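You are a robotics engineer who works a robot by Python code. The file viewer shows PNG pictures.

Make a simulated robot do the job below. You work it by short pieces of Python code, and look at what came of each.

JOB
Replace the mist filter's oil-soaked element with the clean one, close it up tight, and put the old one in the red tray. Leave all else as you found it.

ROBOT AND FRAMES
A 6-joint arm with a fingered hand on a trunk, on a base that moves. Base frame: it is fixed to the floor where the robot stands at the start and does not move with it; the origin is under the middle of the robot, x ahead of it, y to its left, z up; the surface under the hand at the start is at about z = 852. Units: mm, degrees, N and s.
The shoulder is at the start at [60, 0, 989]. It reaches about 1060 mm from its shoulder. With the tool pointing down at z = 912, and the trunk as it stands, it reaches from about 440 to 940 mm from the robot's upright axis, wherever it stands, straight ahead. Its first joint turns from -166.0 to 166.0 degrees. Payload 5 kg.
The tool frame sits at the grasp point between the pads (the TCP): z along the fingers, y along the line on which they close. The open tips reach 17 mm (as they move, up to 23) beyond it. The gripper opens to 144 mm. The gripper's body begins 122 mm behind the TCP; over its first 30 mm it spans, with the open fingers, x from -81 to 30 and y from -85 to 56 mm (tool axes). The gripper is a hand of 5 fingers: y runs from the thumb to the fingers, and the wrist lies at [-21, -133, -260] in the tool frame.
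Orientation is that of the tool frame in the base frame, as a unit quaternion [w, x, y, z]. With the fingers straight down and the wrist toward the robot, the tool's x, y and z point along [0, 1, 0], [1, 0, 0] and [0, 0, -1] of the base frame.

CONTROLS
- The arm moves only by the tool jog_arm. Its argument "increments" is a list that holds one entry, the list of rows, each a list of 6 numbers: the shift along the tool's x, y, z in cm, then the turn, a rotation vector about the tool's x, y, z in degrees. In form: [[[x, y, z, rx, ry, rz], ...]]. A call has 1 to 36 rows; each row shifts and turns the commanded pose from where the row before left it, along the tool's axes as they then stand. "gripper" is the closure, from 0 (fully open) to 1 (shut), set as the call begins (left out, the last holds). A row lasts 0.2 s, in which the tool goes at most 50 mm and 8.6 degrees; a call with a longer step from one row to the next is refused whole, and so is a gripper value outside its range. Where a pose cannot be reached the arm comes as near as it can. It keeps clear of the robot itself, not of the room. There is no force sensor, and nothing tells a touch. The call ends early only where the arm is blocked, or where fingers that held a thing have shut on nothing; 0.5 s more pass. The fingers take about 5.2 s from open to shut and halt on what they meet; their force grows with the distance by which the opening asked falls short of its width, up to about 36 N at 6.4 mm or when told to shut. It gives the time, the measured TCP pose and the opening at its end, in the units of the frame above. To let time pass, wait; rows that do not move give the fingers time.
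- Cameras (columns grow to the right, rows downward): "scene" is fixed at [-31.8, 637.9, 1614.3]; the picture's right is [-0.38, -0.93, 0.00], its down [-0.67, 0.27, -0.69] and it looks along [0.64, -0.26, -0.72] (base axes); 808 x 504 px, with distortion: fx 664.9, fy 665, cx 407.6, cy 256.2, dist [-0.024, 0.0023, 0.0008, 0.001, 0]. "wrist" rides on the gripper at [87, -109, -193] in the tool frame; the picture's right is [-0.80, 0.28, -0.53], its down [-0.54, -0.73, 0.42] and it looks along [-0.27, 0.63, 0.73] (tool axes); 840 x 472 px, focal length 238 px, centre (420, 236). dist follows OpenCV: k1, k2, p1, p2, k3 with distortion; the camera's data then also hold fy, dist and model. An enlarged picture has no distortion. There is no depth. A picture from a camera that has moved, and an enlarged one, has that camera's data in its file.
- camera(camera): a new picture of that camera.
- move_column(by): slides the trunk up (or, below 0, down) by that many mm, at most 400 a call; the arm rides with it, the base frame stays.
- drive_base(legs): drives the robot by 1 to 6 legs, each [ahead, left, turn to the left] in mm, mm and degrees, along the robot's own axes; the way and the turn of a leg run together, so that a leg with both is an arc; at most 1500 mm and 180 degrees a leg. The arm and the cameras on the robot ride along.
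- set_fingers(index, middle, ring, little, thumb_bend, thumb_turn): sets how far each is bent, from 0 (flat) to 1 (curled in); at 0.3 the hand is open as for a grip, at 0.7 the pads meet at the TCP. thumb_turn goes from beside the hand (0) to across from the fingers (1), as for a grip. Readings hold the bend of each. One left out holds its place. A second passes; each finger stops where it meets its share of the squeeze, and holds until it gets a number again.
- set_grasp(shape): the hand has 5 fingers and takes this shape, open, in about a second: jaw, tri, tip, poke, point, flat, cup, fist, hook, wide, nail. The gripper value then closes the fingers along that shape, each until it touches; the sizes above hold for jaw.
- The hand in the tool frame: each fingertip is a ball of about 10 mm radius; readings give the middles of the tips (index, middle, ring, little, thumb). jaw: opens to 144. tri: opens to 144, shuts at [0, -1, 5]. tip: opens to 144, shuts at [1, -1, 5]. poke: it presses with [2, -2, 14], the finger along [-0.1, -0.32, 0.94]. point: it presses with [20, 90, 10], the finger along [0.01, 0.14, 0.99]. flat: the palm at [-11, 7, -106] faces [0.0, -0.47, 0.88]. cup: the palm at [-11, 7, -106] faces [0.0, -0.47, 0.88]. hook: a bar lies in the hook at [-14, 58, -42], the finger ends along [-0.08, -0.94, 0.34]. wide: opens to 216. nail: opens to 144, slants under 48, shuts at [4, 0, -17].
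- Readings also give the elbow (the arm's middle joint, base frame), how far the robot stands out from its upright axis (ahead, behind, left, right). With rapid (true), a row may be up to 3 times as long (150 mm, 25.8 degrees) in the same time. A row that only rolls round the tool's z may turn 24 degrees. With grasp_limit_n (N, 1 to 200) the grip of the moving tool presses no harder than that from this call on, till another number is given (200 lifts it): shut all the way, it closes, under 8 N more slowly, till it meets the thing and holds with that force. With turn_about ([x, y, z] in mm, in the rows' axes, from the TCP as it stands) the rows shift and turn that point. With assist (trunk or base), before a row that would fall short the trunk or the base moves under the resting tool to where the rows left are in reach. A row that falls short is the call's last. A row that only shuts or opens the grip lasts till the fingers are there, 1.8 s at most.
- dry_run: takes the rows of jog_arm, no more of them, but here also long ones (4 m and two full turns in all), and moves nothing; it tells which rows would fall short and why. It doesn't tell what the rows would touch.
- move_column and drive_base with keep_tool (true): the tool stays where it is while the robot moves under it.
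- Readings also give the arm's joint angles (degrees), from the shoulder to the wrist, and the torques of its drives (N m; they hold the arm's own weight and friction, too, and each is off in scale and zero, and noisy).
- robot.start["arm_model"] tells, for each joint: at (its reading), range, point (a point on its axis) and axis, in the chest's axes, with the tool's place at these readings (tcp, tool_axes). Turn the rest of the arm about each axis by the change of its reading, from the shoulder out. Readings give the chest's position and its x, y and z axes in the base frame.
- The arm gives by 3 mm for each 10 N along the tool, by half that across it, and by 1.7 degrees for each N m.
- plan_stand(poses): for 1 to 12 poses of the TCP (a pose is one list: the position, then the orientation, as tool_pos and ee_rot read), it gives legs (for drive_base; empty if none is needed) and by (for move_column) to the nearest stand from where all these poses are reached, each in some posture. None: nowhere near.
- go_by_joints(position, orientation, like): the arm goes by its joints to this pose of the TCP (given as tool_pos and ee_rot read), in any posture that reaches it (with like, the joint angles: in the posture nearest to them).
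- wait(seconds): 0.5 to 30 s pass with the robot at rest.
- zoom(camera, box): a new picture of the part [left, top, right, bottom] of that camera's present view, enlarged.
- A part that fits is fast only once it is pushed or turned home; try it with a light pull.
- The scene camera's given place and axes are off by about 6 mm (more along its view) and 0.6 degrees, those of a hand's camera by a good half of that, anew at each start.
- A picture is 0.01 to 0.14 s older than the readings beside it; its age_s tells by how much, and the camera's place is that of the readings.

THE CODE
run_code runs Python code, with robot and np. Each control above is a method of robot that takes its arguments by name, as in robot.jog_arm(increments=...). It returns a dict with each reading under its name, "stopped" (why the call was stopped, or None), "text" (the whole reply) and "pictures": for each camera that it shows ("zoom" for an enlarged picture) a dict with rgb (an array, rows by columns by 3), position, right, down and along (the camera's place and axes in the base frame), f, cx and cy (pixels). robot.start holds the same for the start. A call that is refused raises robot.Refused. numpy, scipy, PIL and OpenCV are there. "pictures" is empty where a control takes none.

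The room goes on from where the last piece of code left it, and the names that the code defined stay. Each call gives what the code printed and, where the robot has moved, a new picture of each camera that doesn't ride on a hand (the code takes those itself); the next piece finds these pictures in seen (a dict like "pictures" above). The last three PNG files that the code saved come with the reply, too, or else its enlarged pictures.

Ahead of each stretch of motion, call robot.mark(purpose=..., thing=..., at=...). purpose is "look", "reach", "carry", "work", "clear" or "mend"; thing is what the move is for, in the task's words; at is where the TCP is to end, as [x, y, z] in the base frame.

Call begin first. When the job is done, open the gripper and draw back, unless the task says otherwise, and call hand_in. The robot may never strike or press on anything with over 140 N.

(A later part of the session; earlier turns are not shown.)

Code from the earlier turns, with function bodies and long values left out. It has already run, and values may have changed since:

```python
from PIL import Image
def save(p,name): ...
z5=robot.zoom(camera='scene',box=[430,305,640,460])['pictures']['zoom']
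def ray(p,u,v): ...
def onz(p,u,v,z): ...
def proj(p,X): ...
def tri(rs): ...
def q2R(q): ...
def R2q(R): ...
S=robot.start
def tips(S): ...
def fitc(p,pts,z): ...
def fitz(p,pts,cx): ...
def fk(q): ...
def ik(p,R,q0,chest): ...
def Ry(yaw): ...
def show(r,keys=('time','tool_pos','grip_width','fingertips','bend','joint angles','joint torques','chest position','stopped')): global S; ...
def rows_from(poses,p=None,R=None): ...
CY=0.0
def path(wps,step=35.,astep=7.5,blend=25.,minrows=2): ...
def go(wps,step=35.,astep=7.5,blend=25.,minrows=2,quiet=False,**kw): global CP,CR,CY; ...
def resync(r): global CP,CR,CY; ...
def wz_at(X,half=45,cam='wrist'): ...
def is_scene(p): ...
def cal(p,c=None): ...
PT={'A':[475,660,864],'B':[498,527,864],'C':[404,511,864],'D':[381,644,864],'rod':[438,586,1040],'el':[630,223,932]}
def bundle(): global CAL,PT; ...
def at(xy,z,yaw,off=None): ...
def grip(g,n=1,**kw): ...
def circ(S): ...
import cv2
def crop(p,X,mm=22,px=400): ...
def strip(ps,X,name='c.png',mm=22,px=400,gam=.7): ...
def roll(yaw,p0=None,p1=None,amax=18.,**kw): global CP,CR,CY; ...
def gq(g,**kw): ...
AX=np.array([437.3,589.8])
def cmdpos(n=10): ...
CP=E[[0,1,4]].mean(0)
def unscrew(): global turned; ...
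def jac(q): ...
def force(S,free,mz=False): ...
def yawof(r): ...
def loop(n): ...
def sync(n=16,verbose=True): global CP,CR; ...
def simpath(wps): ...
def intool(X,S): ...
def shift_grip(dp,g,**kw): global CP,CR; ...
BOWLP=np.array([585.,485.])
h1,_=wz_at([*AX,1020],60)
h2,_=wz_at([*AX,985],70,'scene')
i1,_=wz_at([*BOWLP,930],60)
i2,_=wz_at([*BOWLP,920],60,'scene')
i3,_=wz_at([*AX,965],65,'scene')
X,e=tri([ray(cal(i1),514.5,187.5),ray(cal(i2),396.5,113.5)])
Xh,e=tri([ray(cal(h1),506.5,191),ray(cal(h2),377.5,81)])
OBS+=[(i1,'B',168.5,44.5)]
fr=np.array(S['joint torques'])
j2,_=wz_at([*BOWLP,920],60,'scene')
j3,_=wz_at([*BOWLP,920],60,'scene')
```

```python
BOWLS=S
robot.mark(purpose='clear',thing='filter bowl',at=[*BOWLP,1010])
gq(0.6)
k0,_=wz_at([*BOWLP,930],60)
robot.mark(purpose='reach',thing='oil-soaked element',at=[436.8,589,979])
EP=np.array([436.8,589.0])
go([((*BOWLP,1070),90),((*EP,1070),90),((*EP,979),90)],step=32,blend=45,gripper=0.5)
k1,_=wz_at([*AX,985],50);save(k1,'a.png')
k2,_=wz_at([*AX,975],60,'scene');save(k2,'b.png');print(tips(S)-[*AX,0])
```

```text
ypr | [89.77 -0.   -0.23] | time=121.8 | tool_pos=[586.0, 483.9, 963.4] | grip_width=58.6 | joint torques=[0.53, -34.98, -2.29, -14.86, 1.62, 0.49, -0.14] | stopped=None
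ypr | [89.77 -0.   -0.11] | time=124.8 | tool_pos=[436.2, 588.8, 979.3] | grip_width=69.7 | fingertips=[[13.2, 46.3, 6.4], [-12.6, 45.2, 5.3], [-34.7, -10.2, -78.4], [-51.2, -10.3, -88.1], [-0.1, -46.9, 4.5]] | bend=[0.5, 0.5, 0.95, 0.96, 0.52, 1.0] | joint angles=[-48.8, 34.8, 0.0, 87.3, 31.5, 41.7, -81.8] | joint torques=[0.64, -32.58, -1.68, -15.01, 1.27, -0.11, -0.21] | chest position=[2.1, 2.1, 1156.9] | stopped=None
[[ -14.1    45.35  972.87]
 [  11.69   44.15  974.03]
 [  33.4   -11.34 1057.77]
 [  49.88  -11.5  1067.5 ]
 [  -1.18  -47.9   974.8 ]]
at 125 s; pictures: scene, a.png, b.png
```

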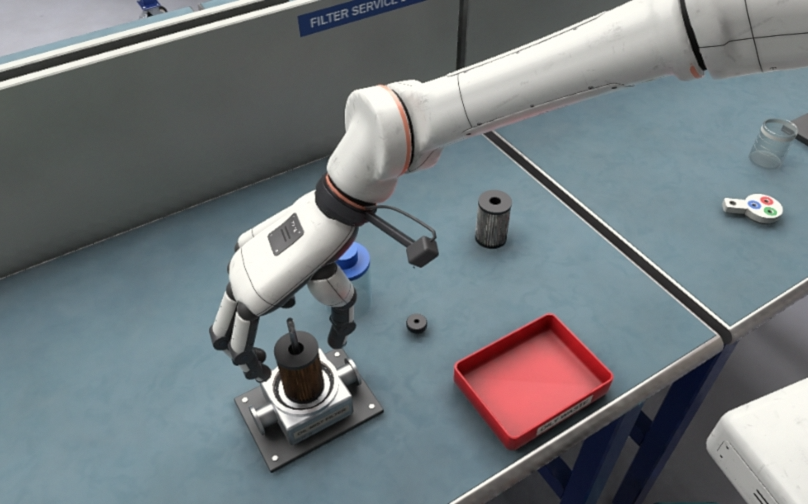

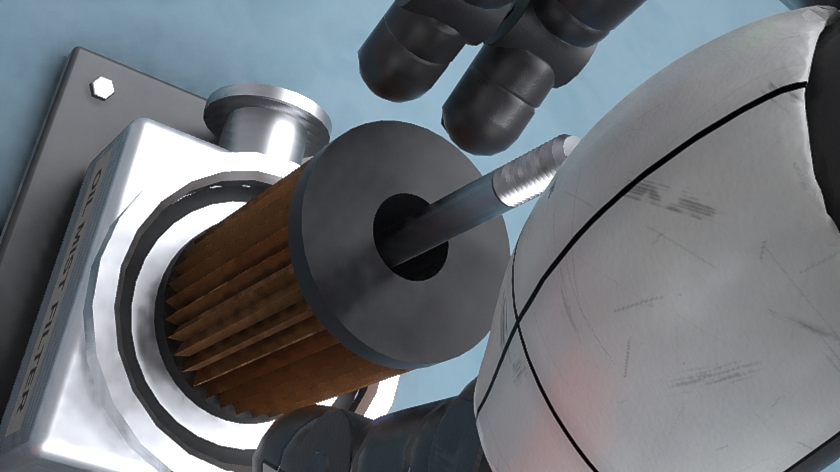

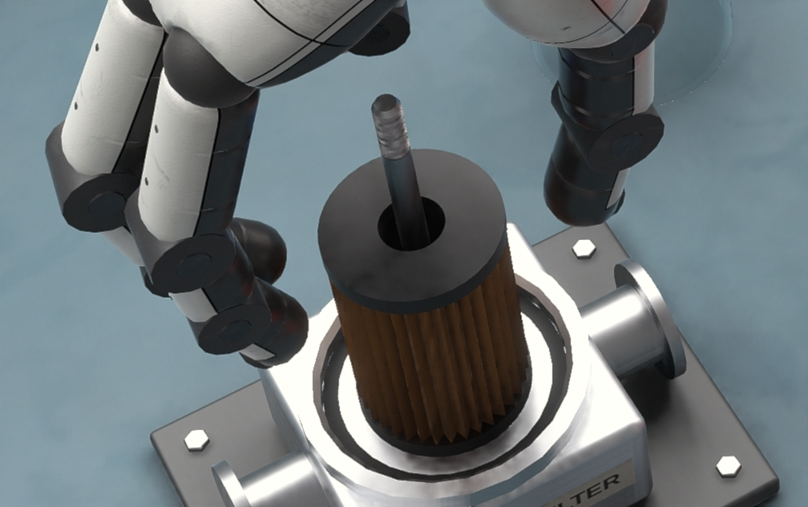

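```python
FE=np.array(S['joint torques'])
gq(1.0,grasp_limit_n=22);print(circ(S),S['fingertips'],force(S,FE))
OG=S
l0,_=wz_at([*AX,985],50);l0s,_=wz_at([*AX,975],60,'scene')
TRAY=np.array([360.,306.])
robot.mark(purpose='carry',thing='oil-soaked element (to the red tray)',at=[*TRAY,931])
go([((*EP,991),90)],step=4);print(force(S,FE),circ(S))
l1,_=wz_at([*AX,985],50);save(l1,'a.png')
l2,_=wz_at([*AX,975],60,'scene');save(l2,'b.png')
```

```text
ypr | [89.66 -0.   -0.23] | time=126.7 | tool_pos=[436.3, 588.8, 979.2] | grip_width=44.3 | joint torques=[0.68, -32.5, -2.0, -15.51, 1.2, 0.06, -0.24] | stopped=None
[438.04 589.32  33.26] [[12.3, 30.7, 4.8], [-12.5, 32.0, 4.8], [-34.2, -10.7, -85.0], [-51.1, -10.4, -94.3], [1.2, -32.6, 4.4]] [-0.21 -0.47  0.55]
ypr | [89.66 -0.12 -0.23] | time=128.1 | tool_pos=[436.8, 589.6, 990.5] | grip_width=43.6 | fingertips=[[11.0, 30.3, 6.0], [-12.5, 32.0, 4.8], [-35.5, -5.6, -93.4], [-52.1, -8.0, -99.9], [1.2, -32.6, 4.4]] | bend=[0.59, 0.58, 1.0, 1.0, 0.58, 1.0] | joint angles=[-48.8, 33.9, 0.0, 86.9, 30.1, 42.7, -80.8] | joint torques=[0.89, -31.95, -2.05, -15.58, 1.2, 0.08, -0.09] | chest position=[2.1, 2.1, 1156.9] | stopped=None
[-0.33 -0.39  0.27] [439.8  589.86  33.13]
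at 128 s; pictures: scene, a.png, b.png
```

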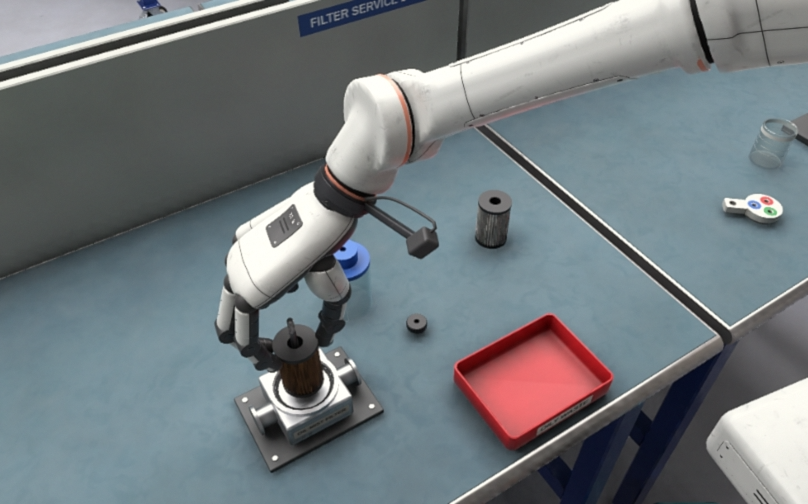

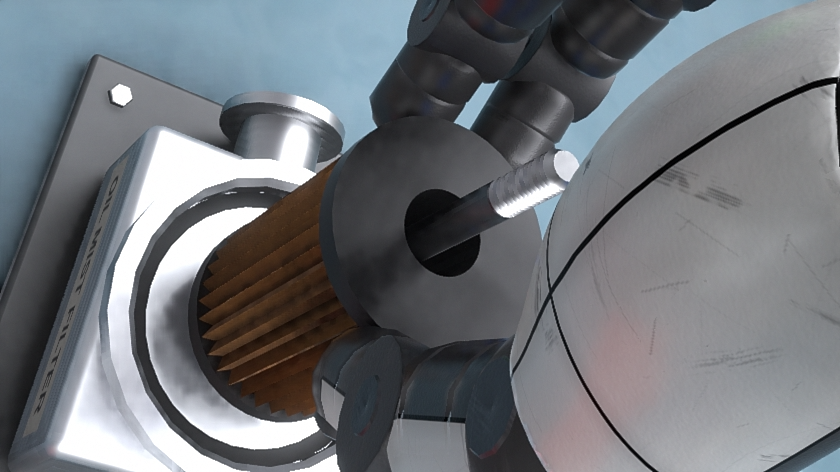

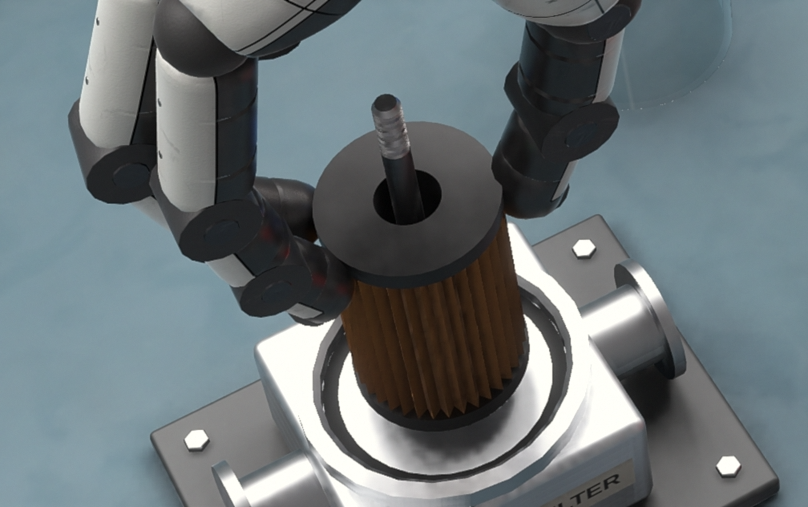

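```python
wps=[((*EP,1155),90),((*TRAY,1100),85),((*TRAY,942),85)]
print(robot.dry_run(increments=[rows_from([(p,Ry(y)) for p,y in wps])])['text'])
go(wps,step=30,blend=30,quiet=True)
fr=np.array(S['joint torques'])
o1,_=wz_at([*TRAY,910],60);save(o1,'a.png')
o2,_=wz_at([*TRAY,900],70,'scene');save(o2,'b.png')
o3,_=wz_at([*AX,925],42,'scene');save(o3,'c.png')
```

```text
every row is in reach
fingertips at the last pose, as now bent (base frame): [[350.0, 337.0, 935.0], [375.0, 337.0, 936.0], [394.0, 297.0, 1034.0], [410.0, 293.0, 1041.0], [355.0, 275.0, 937.0]]
ypr | [84.61  0.    0.  ] | time=132.9 | tool_pos=[359.1, 306.5, 941.0] | grip_width=43.3 | joint torques=[0.41, -18.07, -2.41, -12.14, 1.08, 1.36, -0.23] | stopped=None
at 133 s; pictures: scene, a.png, b.png, c.png
```

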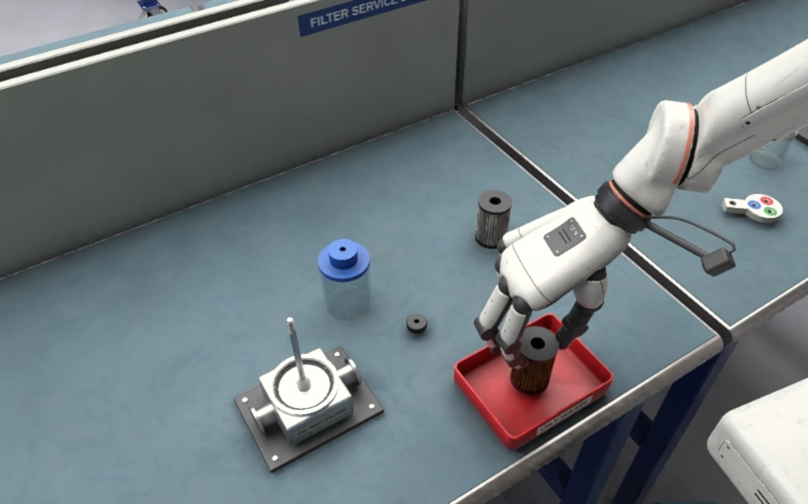

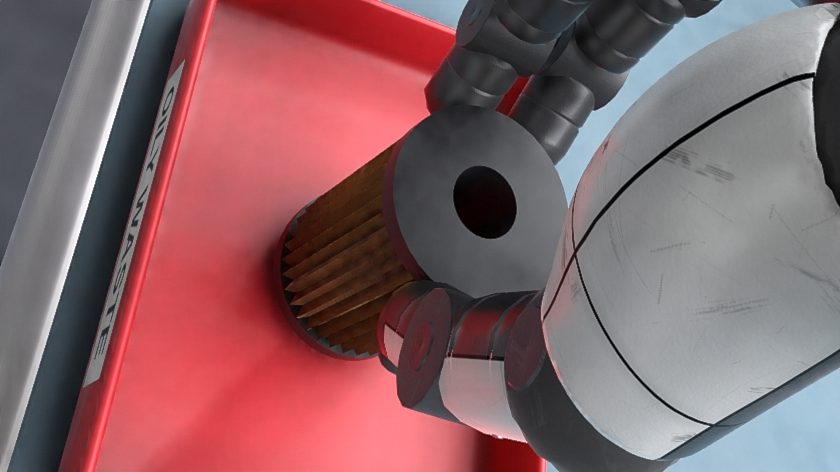

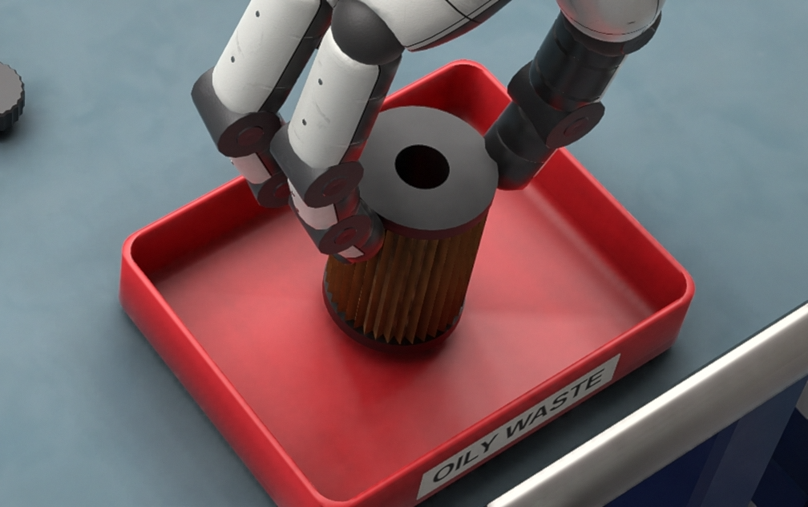

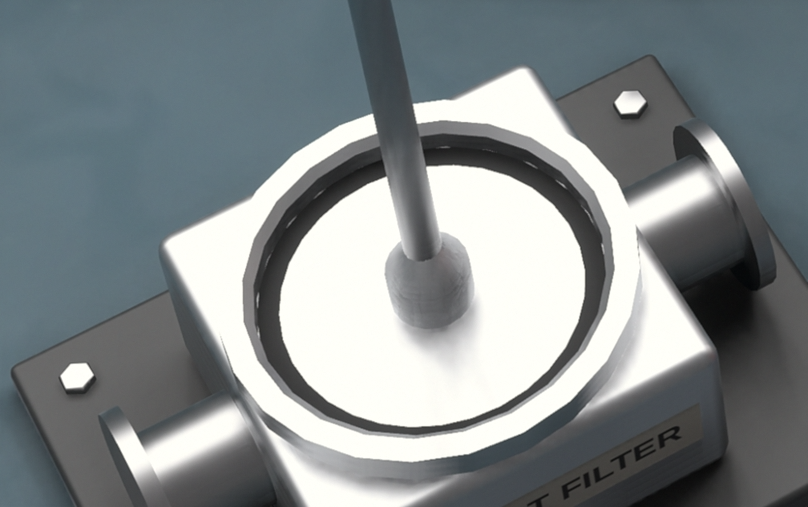

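```python
X,e=tri([ray(cal(o1),485,202),ray(cal(o2),422,166.5)]);print(X,e,intool(X,S))
go([((*TRAY,929.5),85)],step=6,quiet=True);print(force(S,fr))
o4,_=wz_at([*TRAY,900],70,'scene');save(o4,'b.png')
```

```text
[359.5  306.94 945.24] [np.float64(0.678546626031319), np.float64(0.6785466260314206)] [-0.36  0.48 -4.24]
ypr | [84.61 -0.23 -0.1 ] | time=134.0 | tool_pos=[360.0, 306.5, 932.0] | grip_width=43.7 | joint torques=[-0.78, -14.55, -2.19, -8.42, 0.7, 1.31, -0.22] | stopped=None
[-2.16  1.68 -8.65]
at 134 s; pictures: scene, b.png
```

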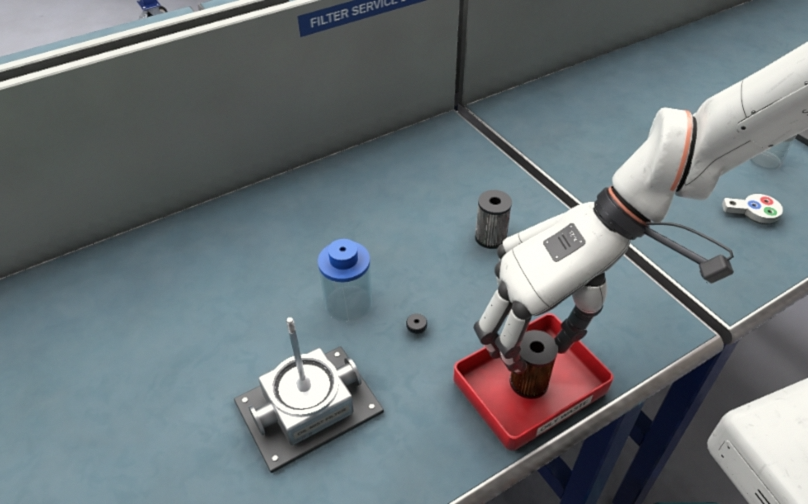

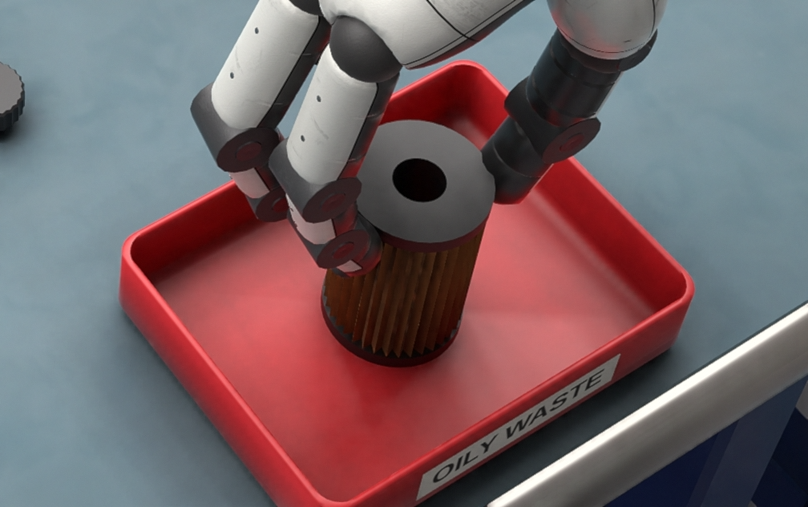

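```python
robot.mark(purpose='clear',thing='oil-soaked element',at=[*TRAY,980])
gq(0.5)
NEWP=np.array([629.3,226.6])
robot.mark(purpose='reach',thing='clean element',at=[*NEWP,928])
go([((*TRAY,995),85),((*NEWP,995),85),((*NEWP,928.5),85)],step=35,blend=42,quiet=True)
p1,_=wz_at([*NEWP,925],50);save(p1,'a.png')
p2,_=wz_at([*NEWP,915],45,'scene');save(p2,'b.png');print(proj(cal(p1),PT['el']))
```

```text
ypr | [84.73 -0.12 -0.11] | time=135.7 | tool_pos=[359.2, 306.1, 929.2] | grip_width=71.9 | joint torques=[0.77, -17.59, -1.85, -10.75, 0.94, 1.52, -0.19] | stopped=None
ypr | [84.73 -0.11  0.01] | time=139.0 | tool_pos=[627.7, 224.2, 927.5] | grip_width=71.9 | joint torques=[0.67, -30.52, -2.11, -12.74, 1.74, 1.39, -0.33] | stopped=None
[437.65 230.39]
at 139 s; pictures: scene, a.png, b.png
```

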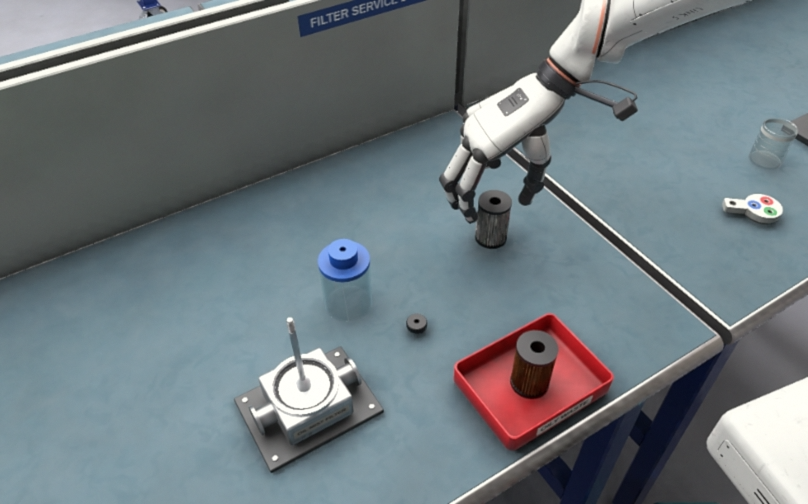

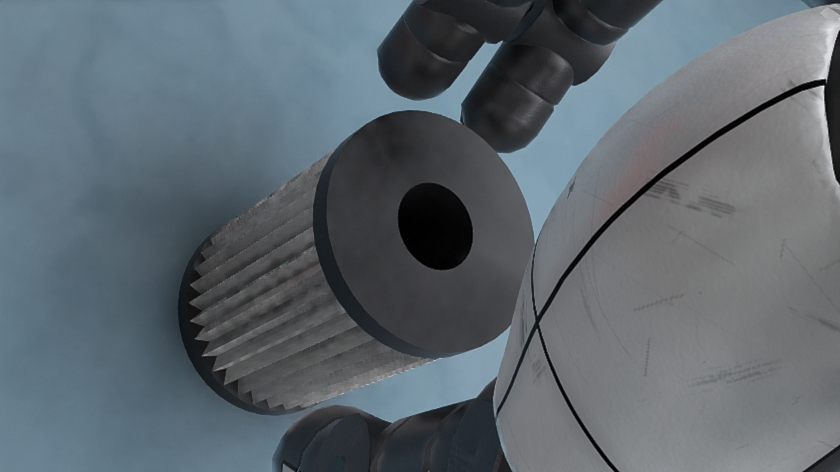

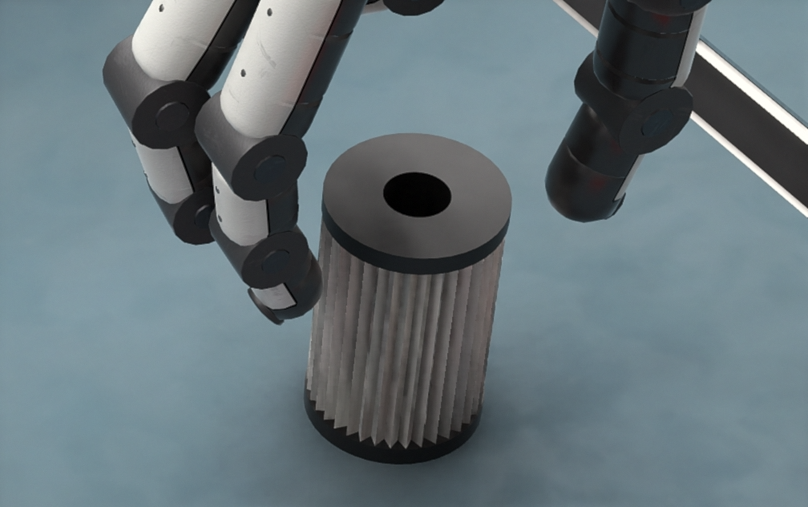

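```python
X,e=tri([ray(cal(p1),435.5,226),ray(cal(p2),417.5,194)]);print(X,e,intool(X,S))
print('old, for comparison',intool(onz(cal(k1),410.5,237,983.6),k1['S']))
dp=(X-np.array(S['tool_pos']))*[.5,.5,0];print(dp)
p=CP+dp;r=robot.jog_arm(increments=[rows_from([(p,Ry(CY))])],gripper=0.6);CP=p;show(r)
gq(1.0,grasp_limit_n=22);print(circ(S),S['fingertips'])
q1,_=wz_at([*NEWP,925],50);save(q1,'a.png')
q2,_=wz_at([*NEWP,915],45,'scene');save(q2,'b.png')
```

```text
[628.07 227.32 933.18] [np.float64(0.10565848909198734), np.float64(0.10565848909189761)] [-0.08  3.15 -5.67]
old, for comparison [ 0.45  1.76 -4.3 ]
[0.19 1.56 0.  ]
ypr | [84.5  0.   0. ] | time=139.6 | tool_pos=[628.3, 225.8, 928.2] | grip_width=63.0 | fingertips=[[12.3, 39.4, 5.7], [-13.8, 40.4, 5.0], [-35.2, -10.3, -78.3], [-52.3, -12.4, -88.5], [0.1, -43.0, 3.9]] | bend=[0.53, 0.53, 0.95, 0.96, 0.52, 1.0] | joint angles=[-9.0, 36.3, 0.0, 93.3, 32.2, 60.1, -123.4] | joint torques=[0.65, -31.37, -2.54, -12.47, 1.72, 1.32, -0.28] | chest position=[1.9, 1.1, 1157.8] | stopped=None
ypr | [84.5  -0.11  0.01] | time=141.1 | tool_pos=[628.3, 225.7, 928.0] | grip_width=43.3 | joint torques=[-0.01, -30.89, -2.35, -13.3, 1.6, 1.42, -0.13] | stopped=None
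[628.54 225.34  33.46] [[12.7, 30.5, 5.4], [-12.5, 30.8, 5.3], [-34.2, -10.3, -85.0], [-50.8, -11.8, -95.0], [-0.5, -33.8, 4.2]]
at 141 s; pictures: scene, a.png, b.png
```

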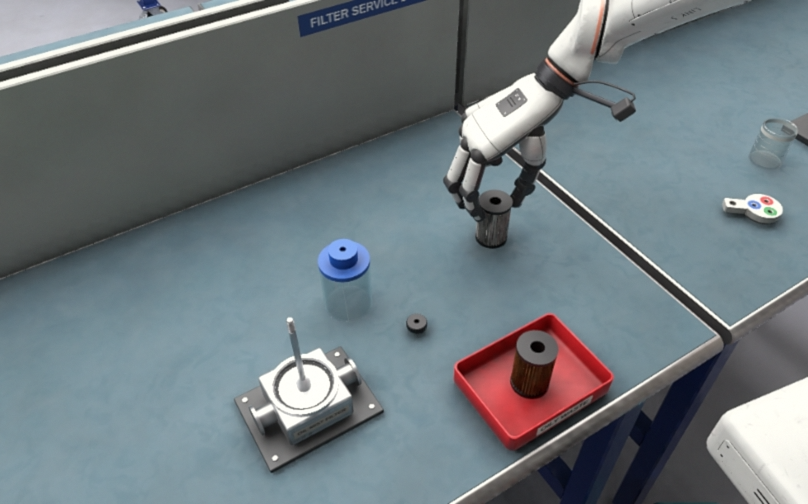

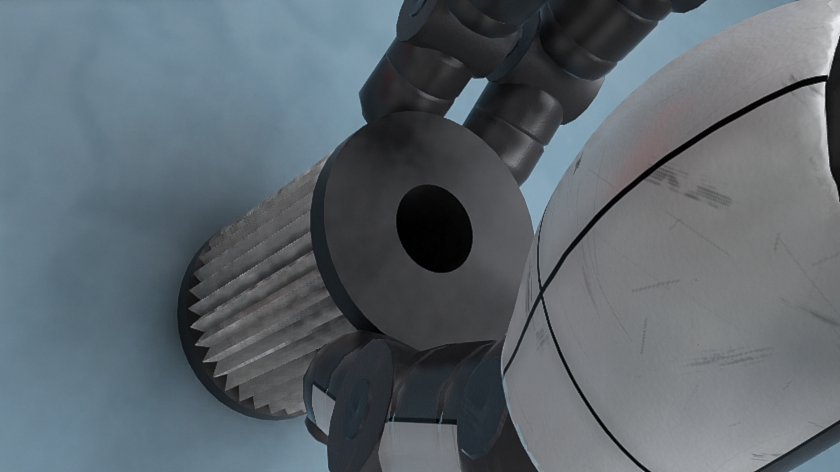

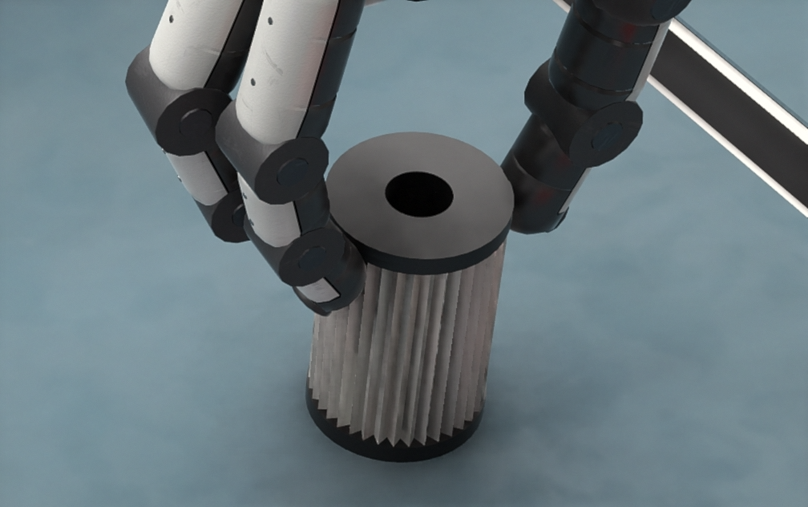

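```python
robot.mark(purpose='carry',thing='clean element (onto the filter head)',at=[*EP,978])
go([((*CP[:2],1020),85),((540,395,1138),88),((*EP,1130),90),((*EP,1121),90)],step=35,blend=60)
r1,_=wz_at([*AX,1075],55);save(r1,'a.png')
r2,_=wz_at([*AX,1065],65,'scene');save(r2,'b.png')
```

```text
ypr | [89.77 -0.11  0.11] | time=145.2 | tool_pos=[438.9, 587.0, 1121.3] | grip_width=43.0 | fingertips=[[11.7, 31.3, 5.6], [-12.5, 30.8, 5.3], [-34.7, -7.3, -92.7], [-53.0, -7.8, -99.8], [-0.5, -33.8, 4.2]] | bend=[0.58, 0.59, 1.0, 1.0, 0.58, 1.0] | joint angles=[-48.6, 27.2, 0.0, 78.3, 16.2, 57.8, -72.0] | joint torques=[0.91, -31.28, -2.35, -16.53, 1.51, -0.35, -0.11] | chest position=[0.7, 2.2, 1156.3] | stopped=None
at 145 s; pictures: scene, a.png, b.png
```

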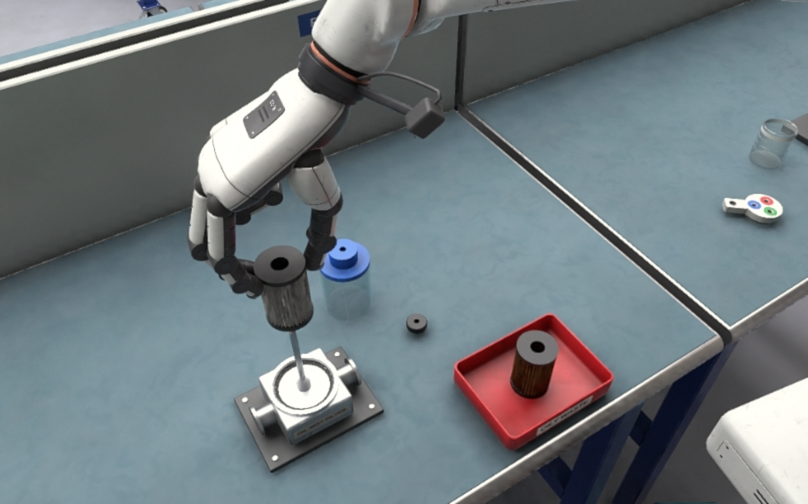

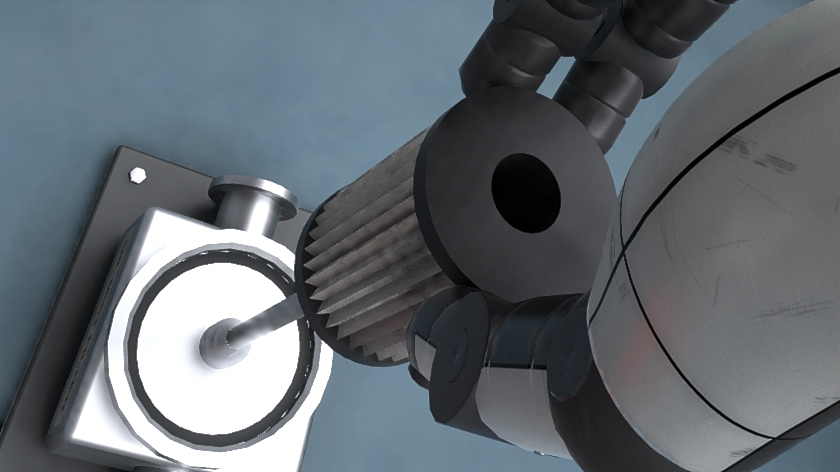

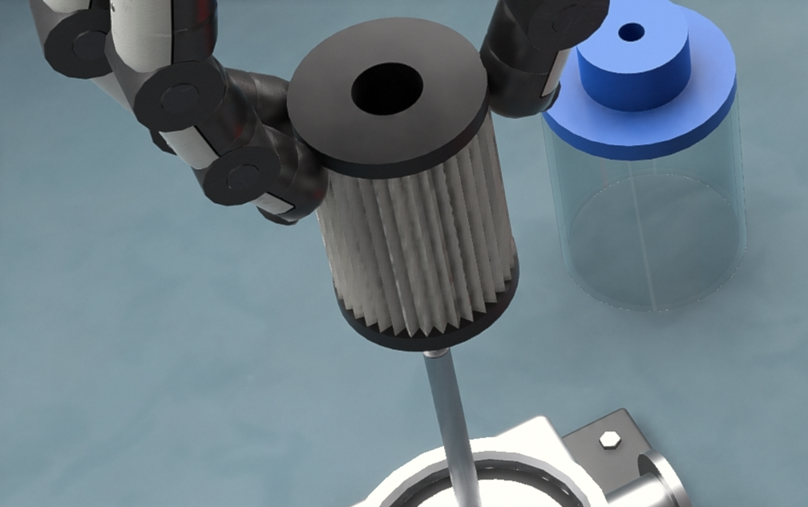

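```python
X,e=tri([ray(cal(r1),526,193),ray(cal(r2),387,88.5)]);print(X,e,intool(X,S))
print('bottom scene',fitc(cal(r2),[(336,297),(355,329),(390,348),(425,351),(470,339),(505,310),(519,272)],X[2]-79.3))
print('bottom wrist',fitc(cal(r1),[(310,218),(295,268),(303,310),(330,346),(365,364),(395,364)],X[2]-79.3))
print(onz(cal(r1),137,175,863.5),PT['D'])
```

```text
[ 437.84  588.06 1127.26] [np.float64(0.1921902748767566), np.float64(0.19219027487654824)] [ 1.07  1.06 -5.96]
bottom scene (array([437.85, 587.81,  25.79]), np.float64(0.23840742385883473))
bottom wrist (array([438.55, 587.75,  25.59]), np.float64(0.07197191282531534))
[377.93 648.6  863.5 ] [377.82 648.37 863.49]
at 145 s; pictures: none, as the robot has not moved
```

```python
EP2=np.array([437.2,589.0])
go([((*EP2,1110),90),((*EP2,1003),90)],step=18,blend=5,quiet=True)
FE2=np.array(S['joint torques'])
t1,_=wz_at([*AX,985],50);save(t1,'a.png')
t2,_=wz_at([*AX,975],60,'scene');save(t2,'b.png')
```

```text
ypr | [89.77 -0.11  0.11] | time=147.3 | tool_pos=[437.0, 588.3, 1004.4] | grip_width=43.0 | joint torques=[0.78, -32.84, -2.7, -15.41, 1.32, -0.12, -0.16] | stopped=None
at 147 s; pictures: scene, a.png, b.png
```

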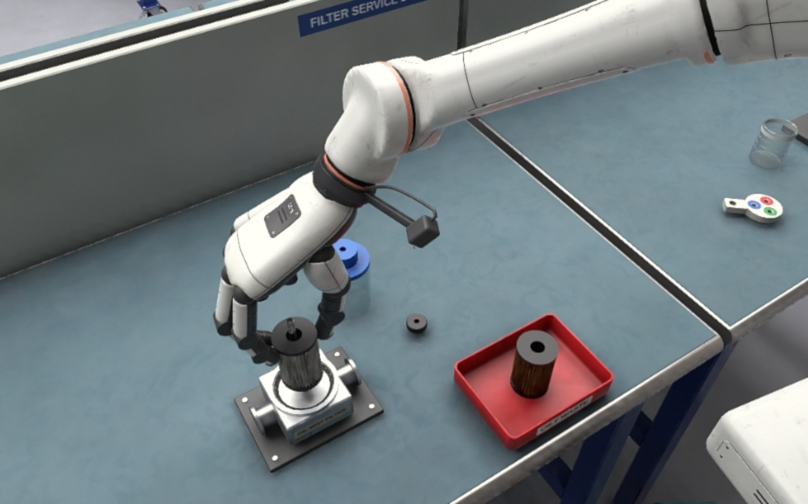

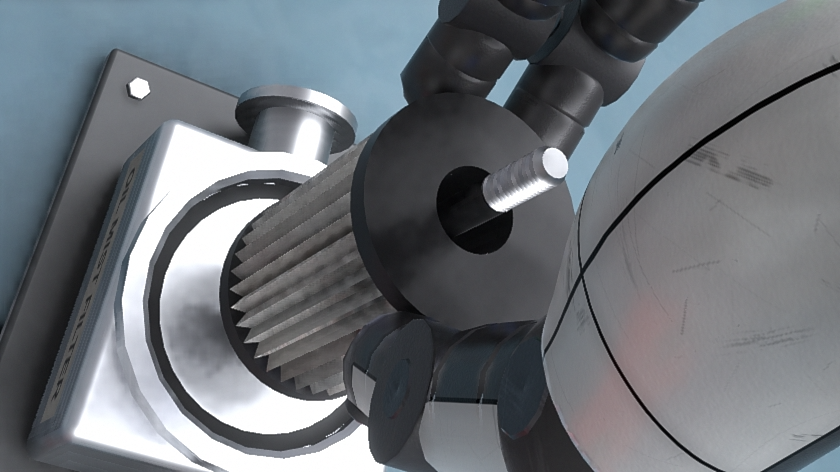

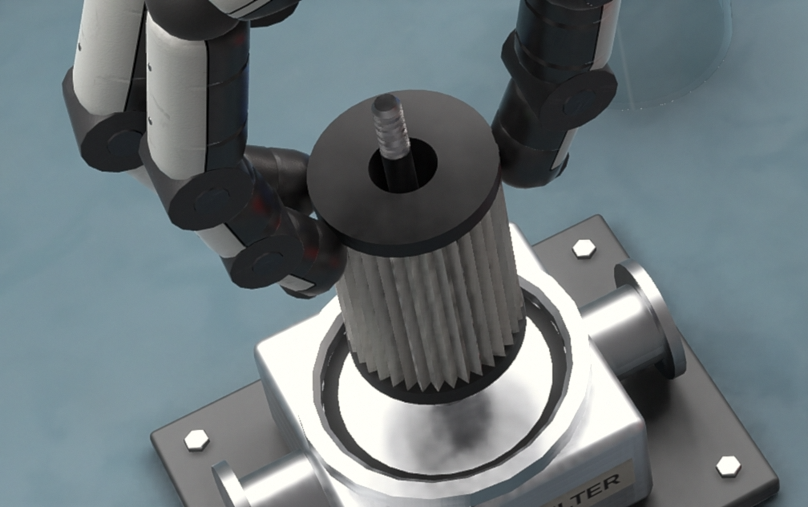

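```python
robot.mark(purpose='work',thing='clean element (press home)',at=[*EP2,977])
go([((*EP2,974.5),90)],step=6,quiet=True);print(force(S,FE))
u1,_=wz_at([*AX,985],50);save(u1,'a.png')
u2,_=wz_at([*AX,975],60,'scene');save(u2,'b.png')
strip([k2,u2],[*AX,955],mm=62,px=500)
```

```text
ypr | [89.77 -0.11  0.11] | time=149.2 | tool_pos=[438.2, 589.5, 976.7] | grip_width=43.4 | joint torques=[-0.13, -30.53, -1.38, -13.15, 0.9, 0.15, -0.16] | stopped=None
[-1.15 -0.57 -2.93]
at 149 s; pictures: scene, a.png, b.png, c.png
```

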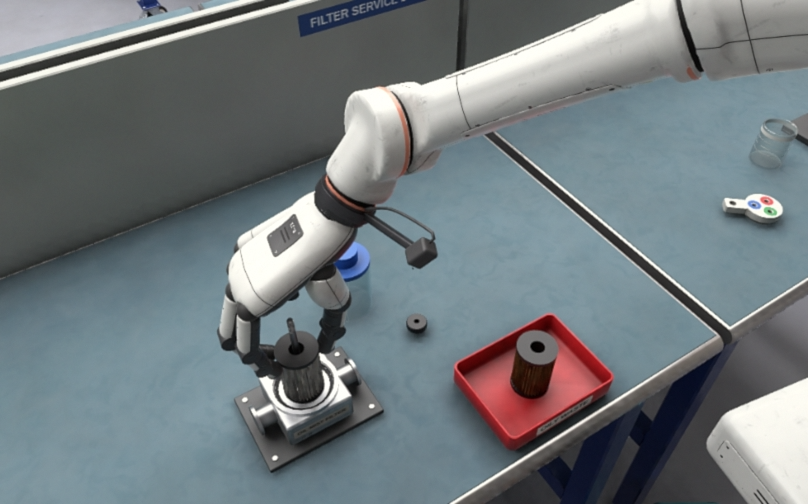

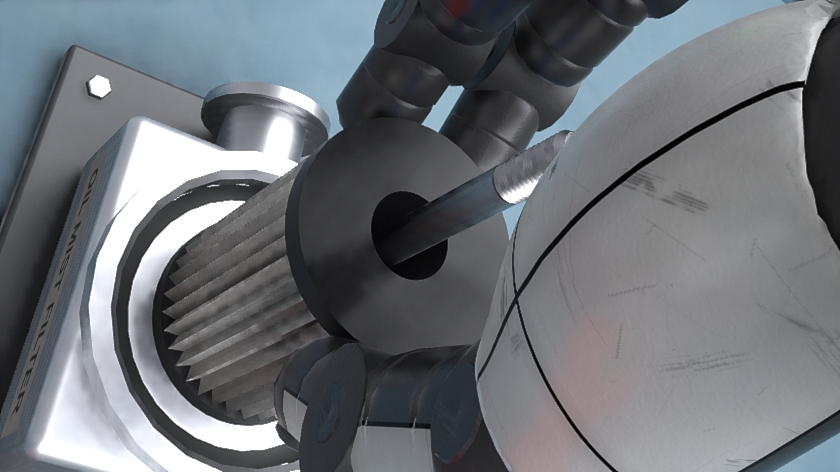

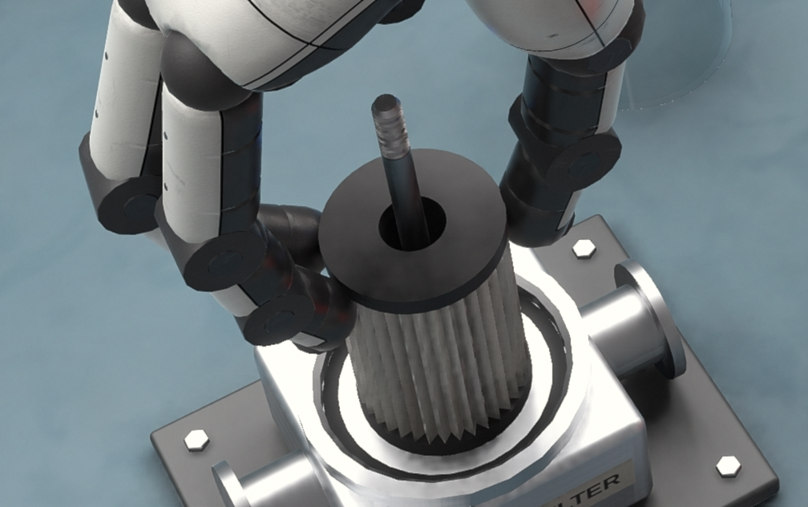

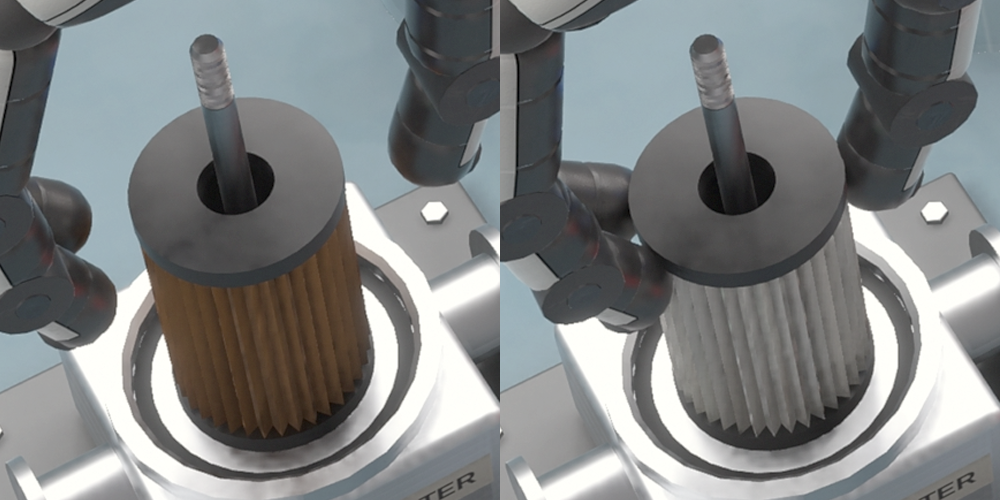

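```python
go([((*EP2,972),90)],step=6,minrows=1,quiet=True);print(force(S,FE))
robot.mark(purpose='clear',thing='clean element',at=[*EP2,1070])
p=CP+[0,0,3.5];r=robot.jog_arm(increments=[[[0]*6]+rows_from([(p,Ry(CY))])],gripper=0.5);CP=p;show(r)
if S['grip_width']<62: gq(0.5)
u3,_=wz_at([*AX,975],60,'scene')
Xb=onz(cal(r2),631,32,969.3);print('bowl hole',Xb,BOWLS['tool_pos'])
BP=np.array([585.0,483.4])
robot.mark(purpose='reach',thing='filter bowl',at=[*BP,967])
go([((*EP2,1085),90),((*BP,1070),90),((*BP,967.5),90)],step=32,blend=35,gripper=0.57,quiet=True)
v1,_=wz_at([*BP,960],42);save(v1,'a.png')
v2,_=wz_at([*BP,930],55,'scene');save(v2,'b.png')
u4,_=wz_at([*AX,965],65,'scene')
strip([i3,u4],[*AX,955],mm=62,px=500)
```

```text
ypr | [89.77 -0.23  0.12] | time=149.9 | tool_pos=[438.5, 589.8, 976.4] | grip_width=43.5 | joint torques=[1.16, -27.13, -1.97, -12.98, 0.49, -0.11, -0.24] | stopped=None
[ 0.37 -0.21 -6.61]
ypr | [89.77 -0.23  0.12] | time=151.6 | tool_pos=[437.7, 590.8, 974.8] | grip_width=71.2 | fingertips=[[12.1, 45.5, 5.7], [-11.9, 46.0, 6.0], [-36.6, -10.2, -77.9], [-52.1, -11.2, -88.7], [-0.4, -47.2, 4.0]] | bend=[0.5, 0.5, 0.95, 0.96, 0.5, 1.0] | joint angles=[-48.8, 35.3, 0.0, 87.2, 32.3, 41.4, -82.6] | joint torques=[0.71, -31.97, -2.05, -15.55, 1.12, 0.03, -0.15] | chest position=[0.7, 2.2, 1156.3] | stopped=None
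bowl hole [583.94 485.88 969.3 ] [585.0, 482.9, 966.1]
ypr | [89.77 -0.11  0.23] | time=154.8 | tool_pos=[584.0, 483.2, 966.4] | grip_width=61.6 | joint torques=[0.39, -35.49, -1.83, -15.38, 1.72, 0.54, -0.16] | stopped=None
at 155 s; pictures: scene, a.png, b.png, c.png
```

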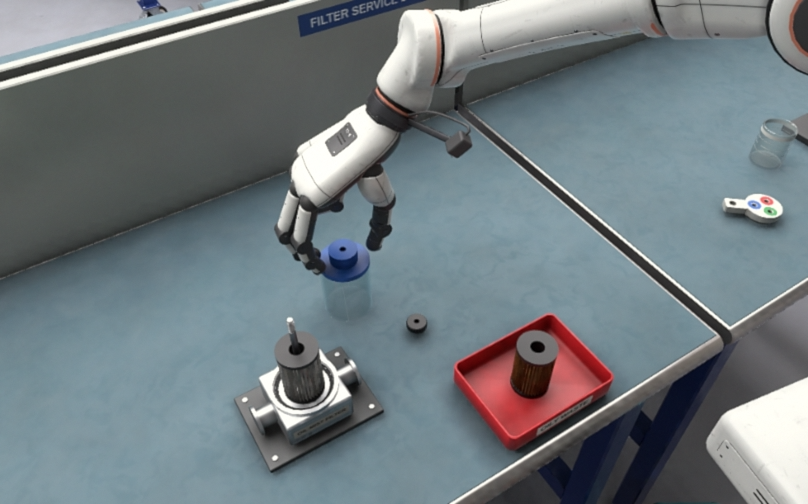

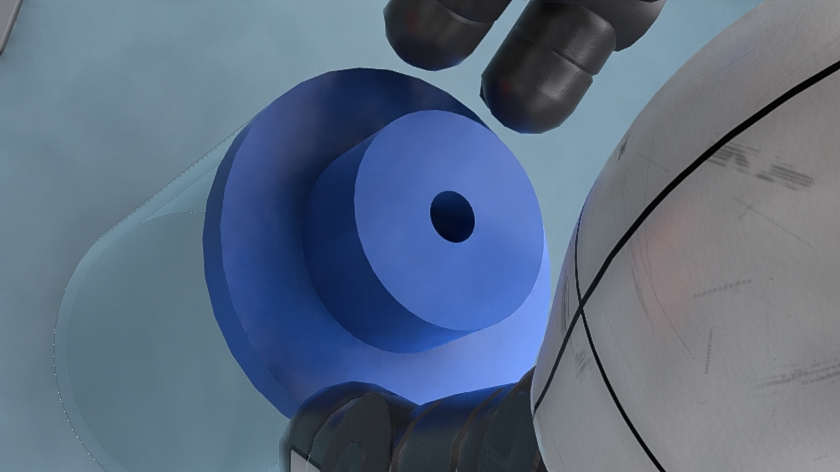

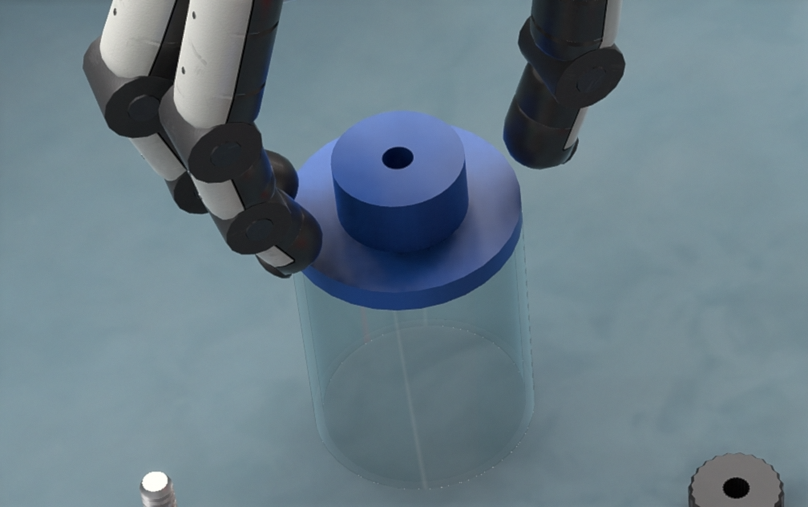

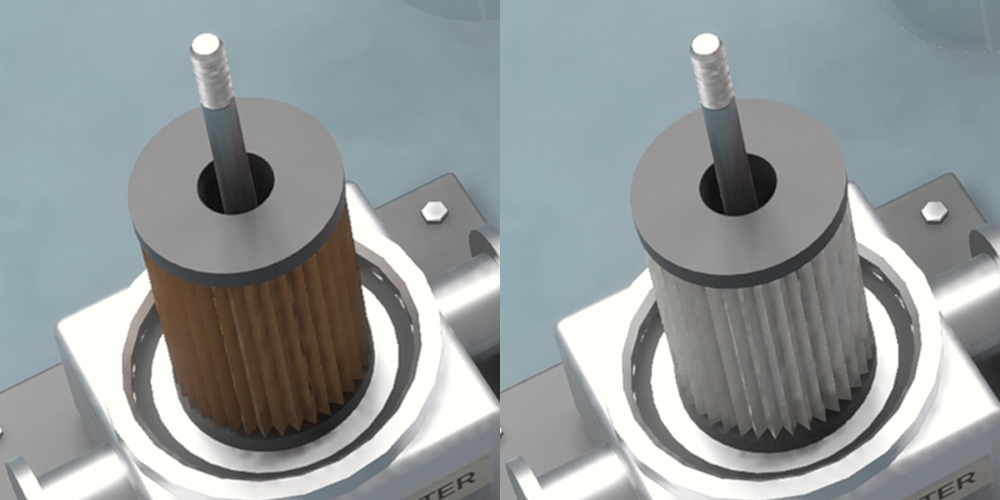

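```python
X,e=tri([ray(cal(v1),452,216.5),ray(cal(v2),397.5,157.5)]);print(X,e,intool(X,S))
p=CP+[0,0.8,0];r=robot.jog_arm(increments=[rows_from([(p,Ry(CY))])],gripper=0.67);CP=p;show(r,('tool_pos','grip_width'))
gq(1.0,grasp_limit_n=22);print(circ(S),S['fingertips'])
assert 28<S['grip_width']<35
robot.mark(purpose='carry',thing='filter bowl (onto the filter head)',at=[*EP,1016])
BP2=np.array([437.2,588.5])
go([((*CP[:2],1180),90),((*BP2,1180),90),((*BP2,1125),90)],step=30,blend=45)
w1,_=wz_at([*AX,1060],60);save(w1,'a.png')
w2,_=wz_at([*AX,1045],80,'scene');save(w2,'b.png')
```

```text
[584.81 485.86 969.07] [np.float64(0.4992396716254385), np.float64(0.4992396716253154)] [-0.79  2.67 -2.66]
ypr | [89.77 -0.23  0.12] | tool_pos=[584.0, 483.4, 966.9] | grip_width=45.0
ypr | [89.77 -0.23  0.12] | time=157.6 | tool_pos=[583.9, 483.3, 966.7] | grip_width=30.8 | joint torques=[0.24, -35.62, -2.71, -15.06, 1.57, 0.57, -0.15] | stopped=None
[586.81 484.07  27.31] [[12.2, 23.5, 5.9], [-13.1, 26.1, 4.9], [-34.9, -9.1, -86.2], [-50.5, -10.4, -94.8], [-0.1, -26.4, 4.7]]
ypr | [89.77 -0.11  0.11] | time=161.3 | tool_pos=[436.2, 587.5, 1122.9] | grip_width=29.7 | fingertips=[[11.9, 24.1, 6.5], [-13.1, 26.1, 4.9], [-36.5, -5.5, -94.1], [-53.2, -8.4, -100.4], [1.1, -26.3, 4.0]] | bend=[0.62, 0.61, 1.0, 1.0, 0.62, 1.0] | joint angles=[-48.7, 26.8, 0.0, 78.6, 16.2, 57.8, -72.0] | joint torques=[0.76, -32.2, -2.27, -16.59, 1.66, -0.42, -0.16] | chest position=[0.0, 2.5, 1157.9] | stopped=None
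at 161 s; pictures: scene, a.png, b.png
```

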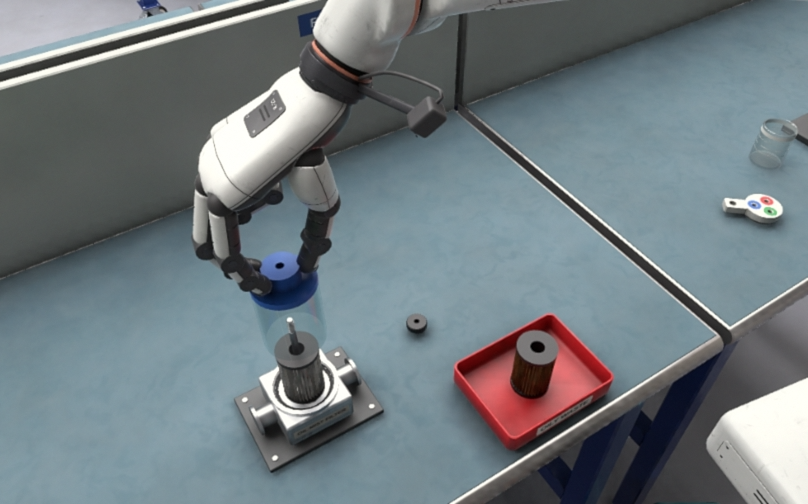

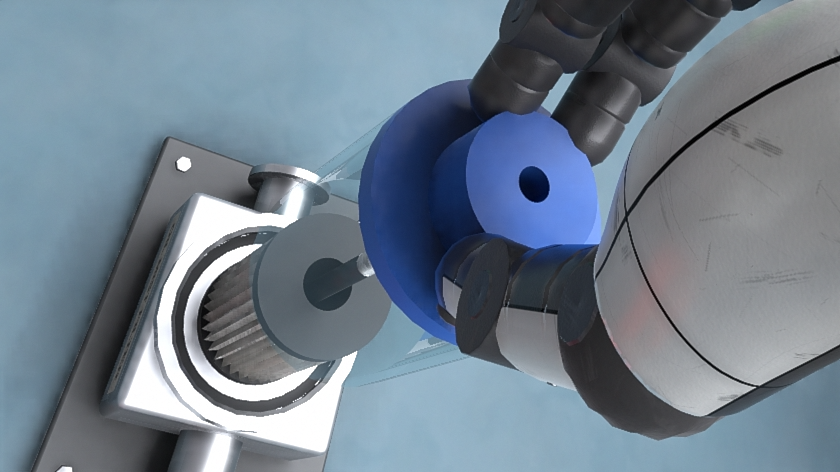

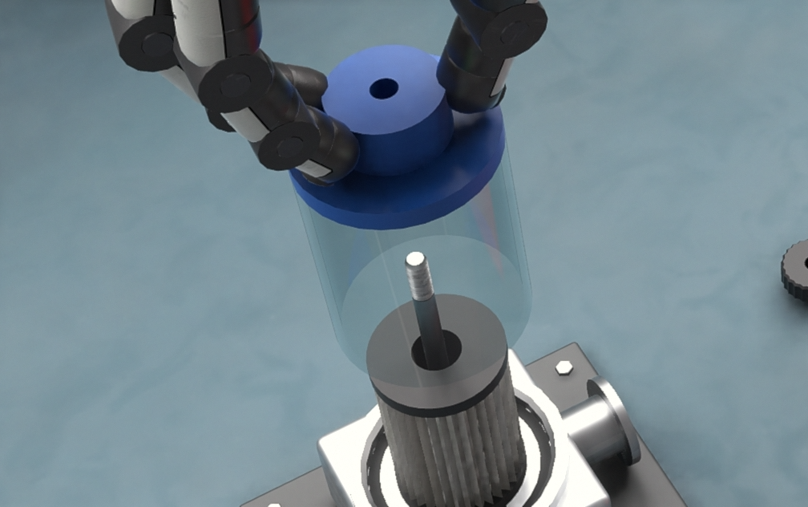

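```python
X,e=tri([ray(cal(w1),534,184),ray(cal(w2),384,88)]);print(X,e,intool(X,S))
def overlay(p,circles,name,gam=.8,sc=1.5):
    im=(255*(np.asarray(p['rgb'])/255.)**gam).astype(np.uint8);im=cv2.resize(im,None,fx=sc,fy=sc,interpolation=cv2.INTER_CUBIC)
    for c,r in circles:
        a=np.linspace(0,2*np.pi,36,endpoint=False)
        for u,v in proj(cal(p),np.array(c)+r*np.c_[np.cos(a),np.sin(a),0*a]): cv2.circle(im,(int(round((u+.5)*sc-.5)),int(round((v+.5)*sc-.5))),1,(255,0,0),-1)
    Image.fromarray(im).save(name)
w3,_=wz_at([*AX,1030],48,'scene')
C=[(X,19.85),(X-[0,0,19.3],35.5),(X-[0,0,28],35.5),(X-[0,0,114.5],35.3)]
overlay(w3,C,'a.png');overlay(w1,C,'b.png')
Xv=tri([ray(cal(v1),452,216.5),ray(cal(v2),397.5,157.5)])[0]
overlay(v2,[(c-X+Xv,r) for c,r in C],'c.png')
```

```text
[ 436.46  588.26 1126.07] [np.float64(0.17667906333278857), np.float64(0.17667906333273983)] [-0.25  0.77 -3.17]
at 161 s; pictures: a.png, b.png, c.png
```

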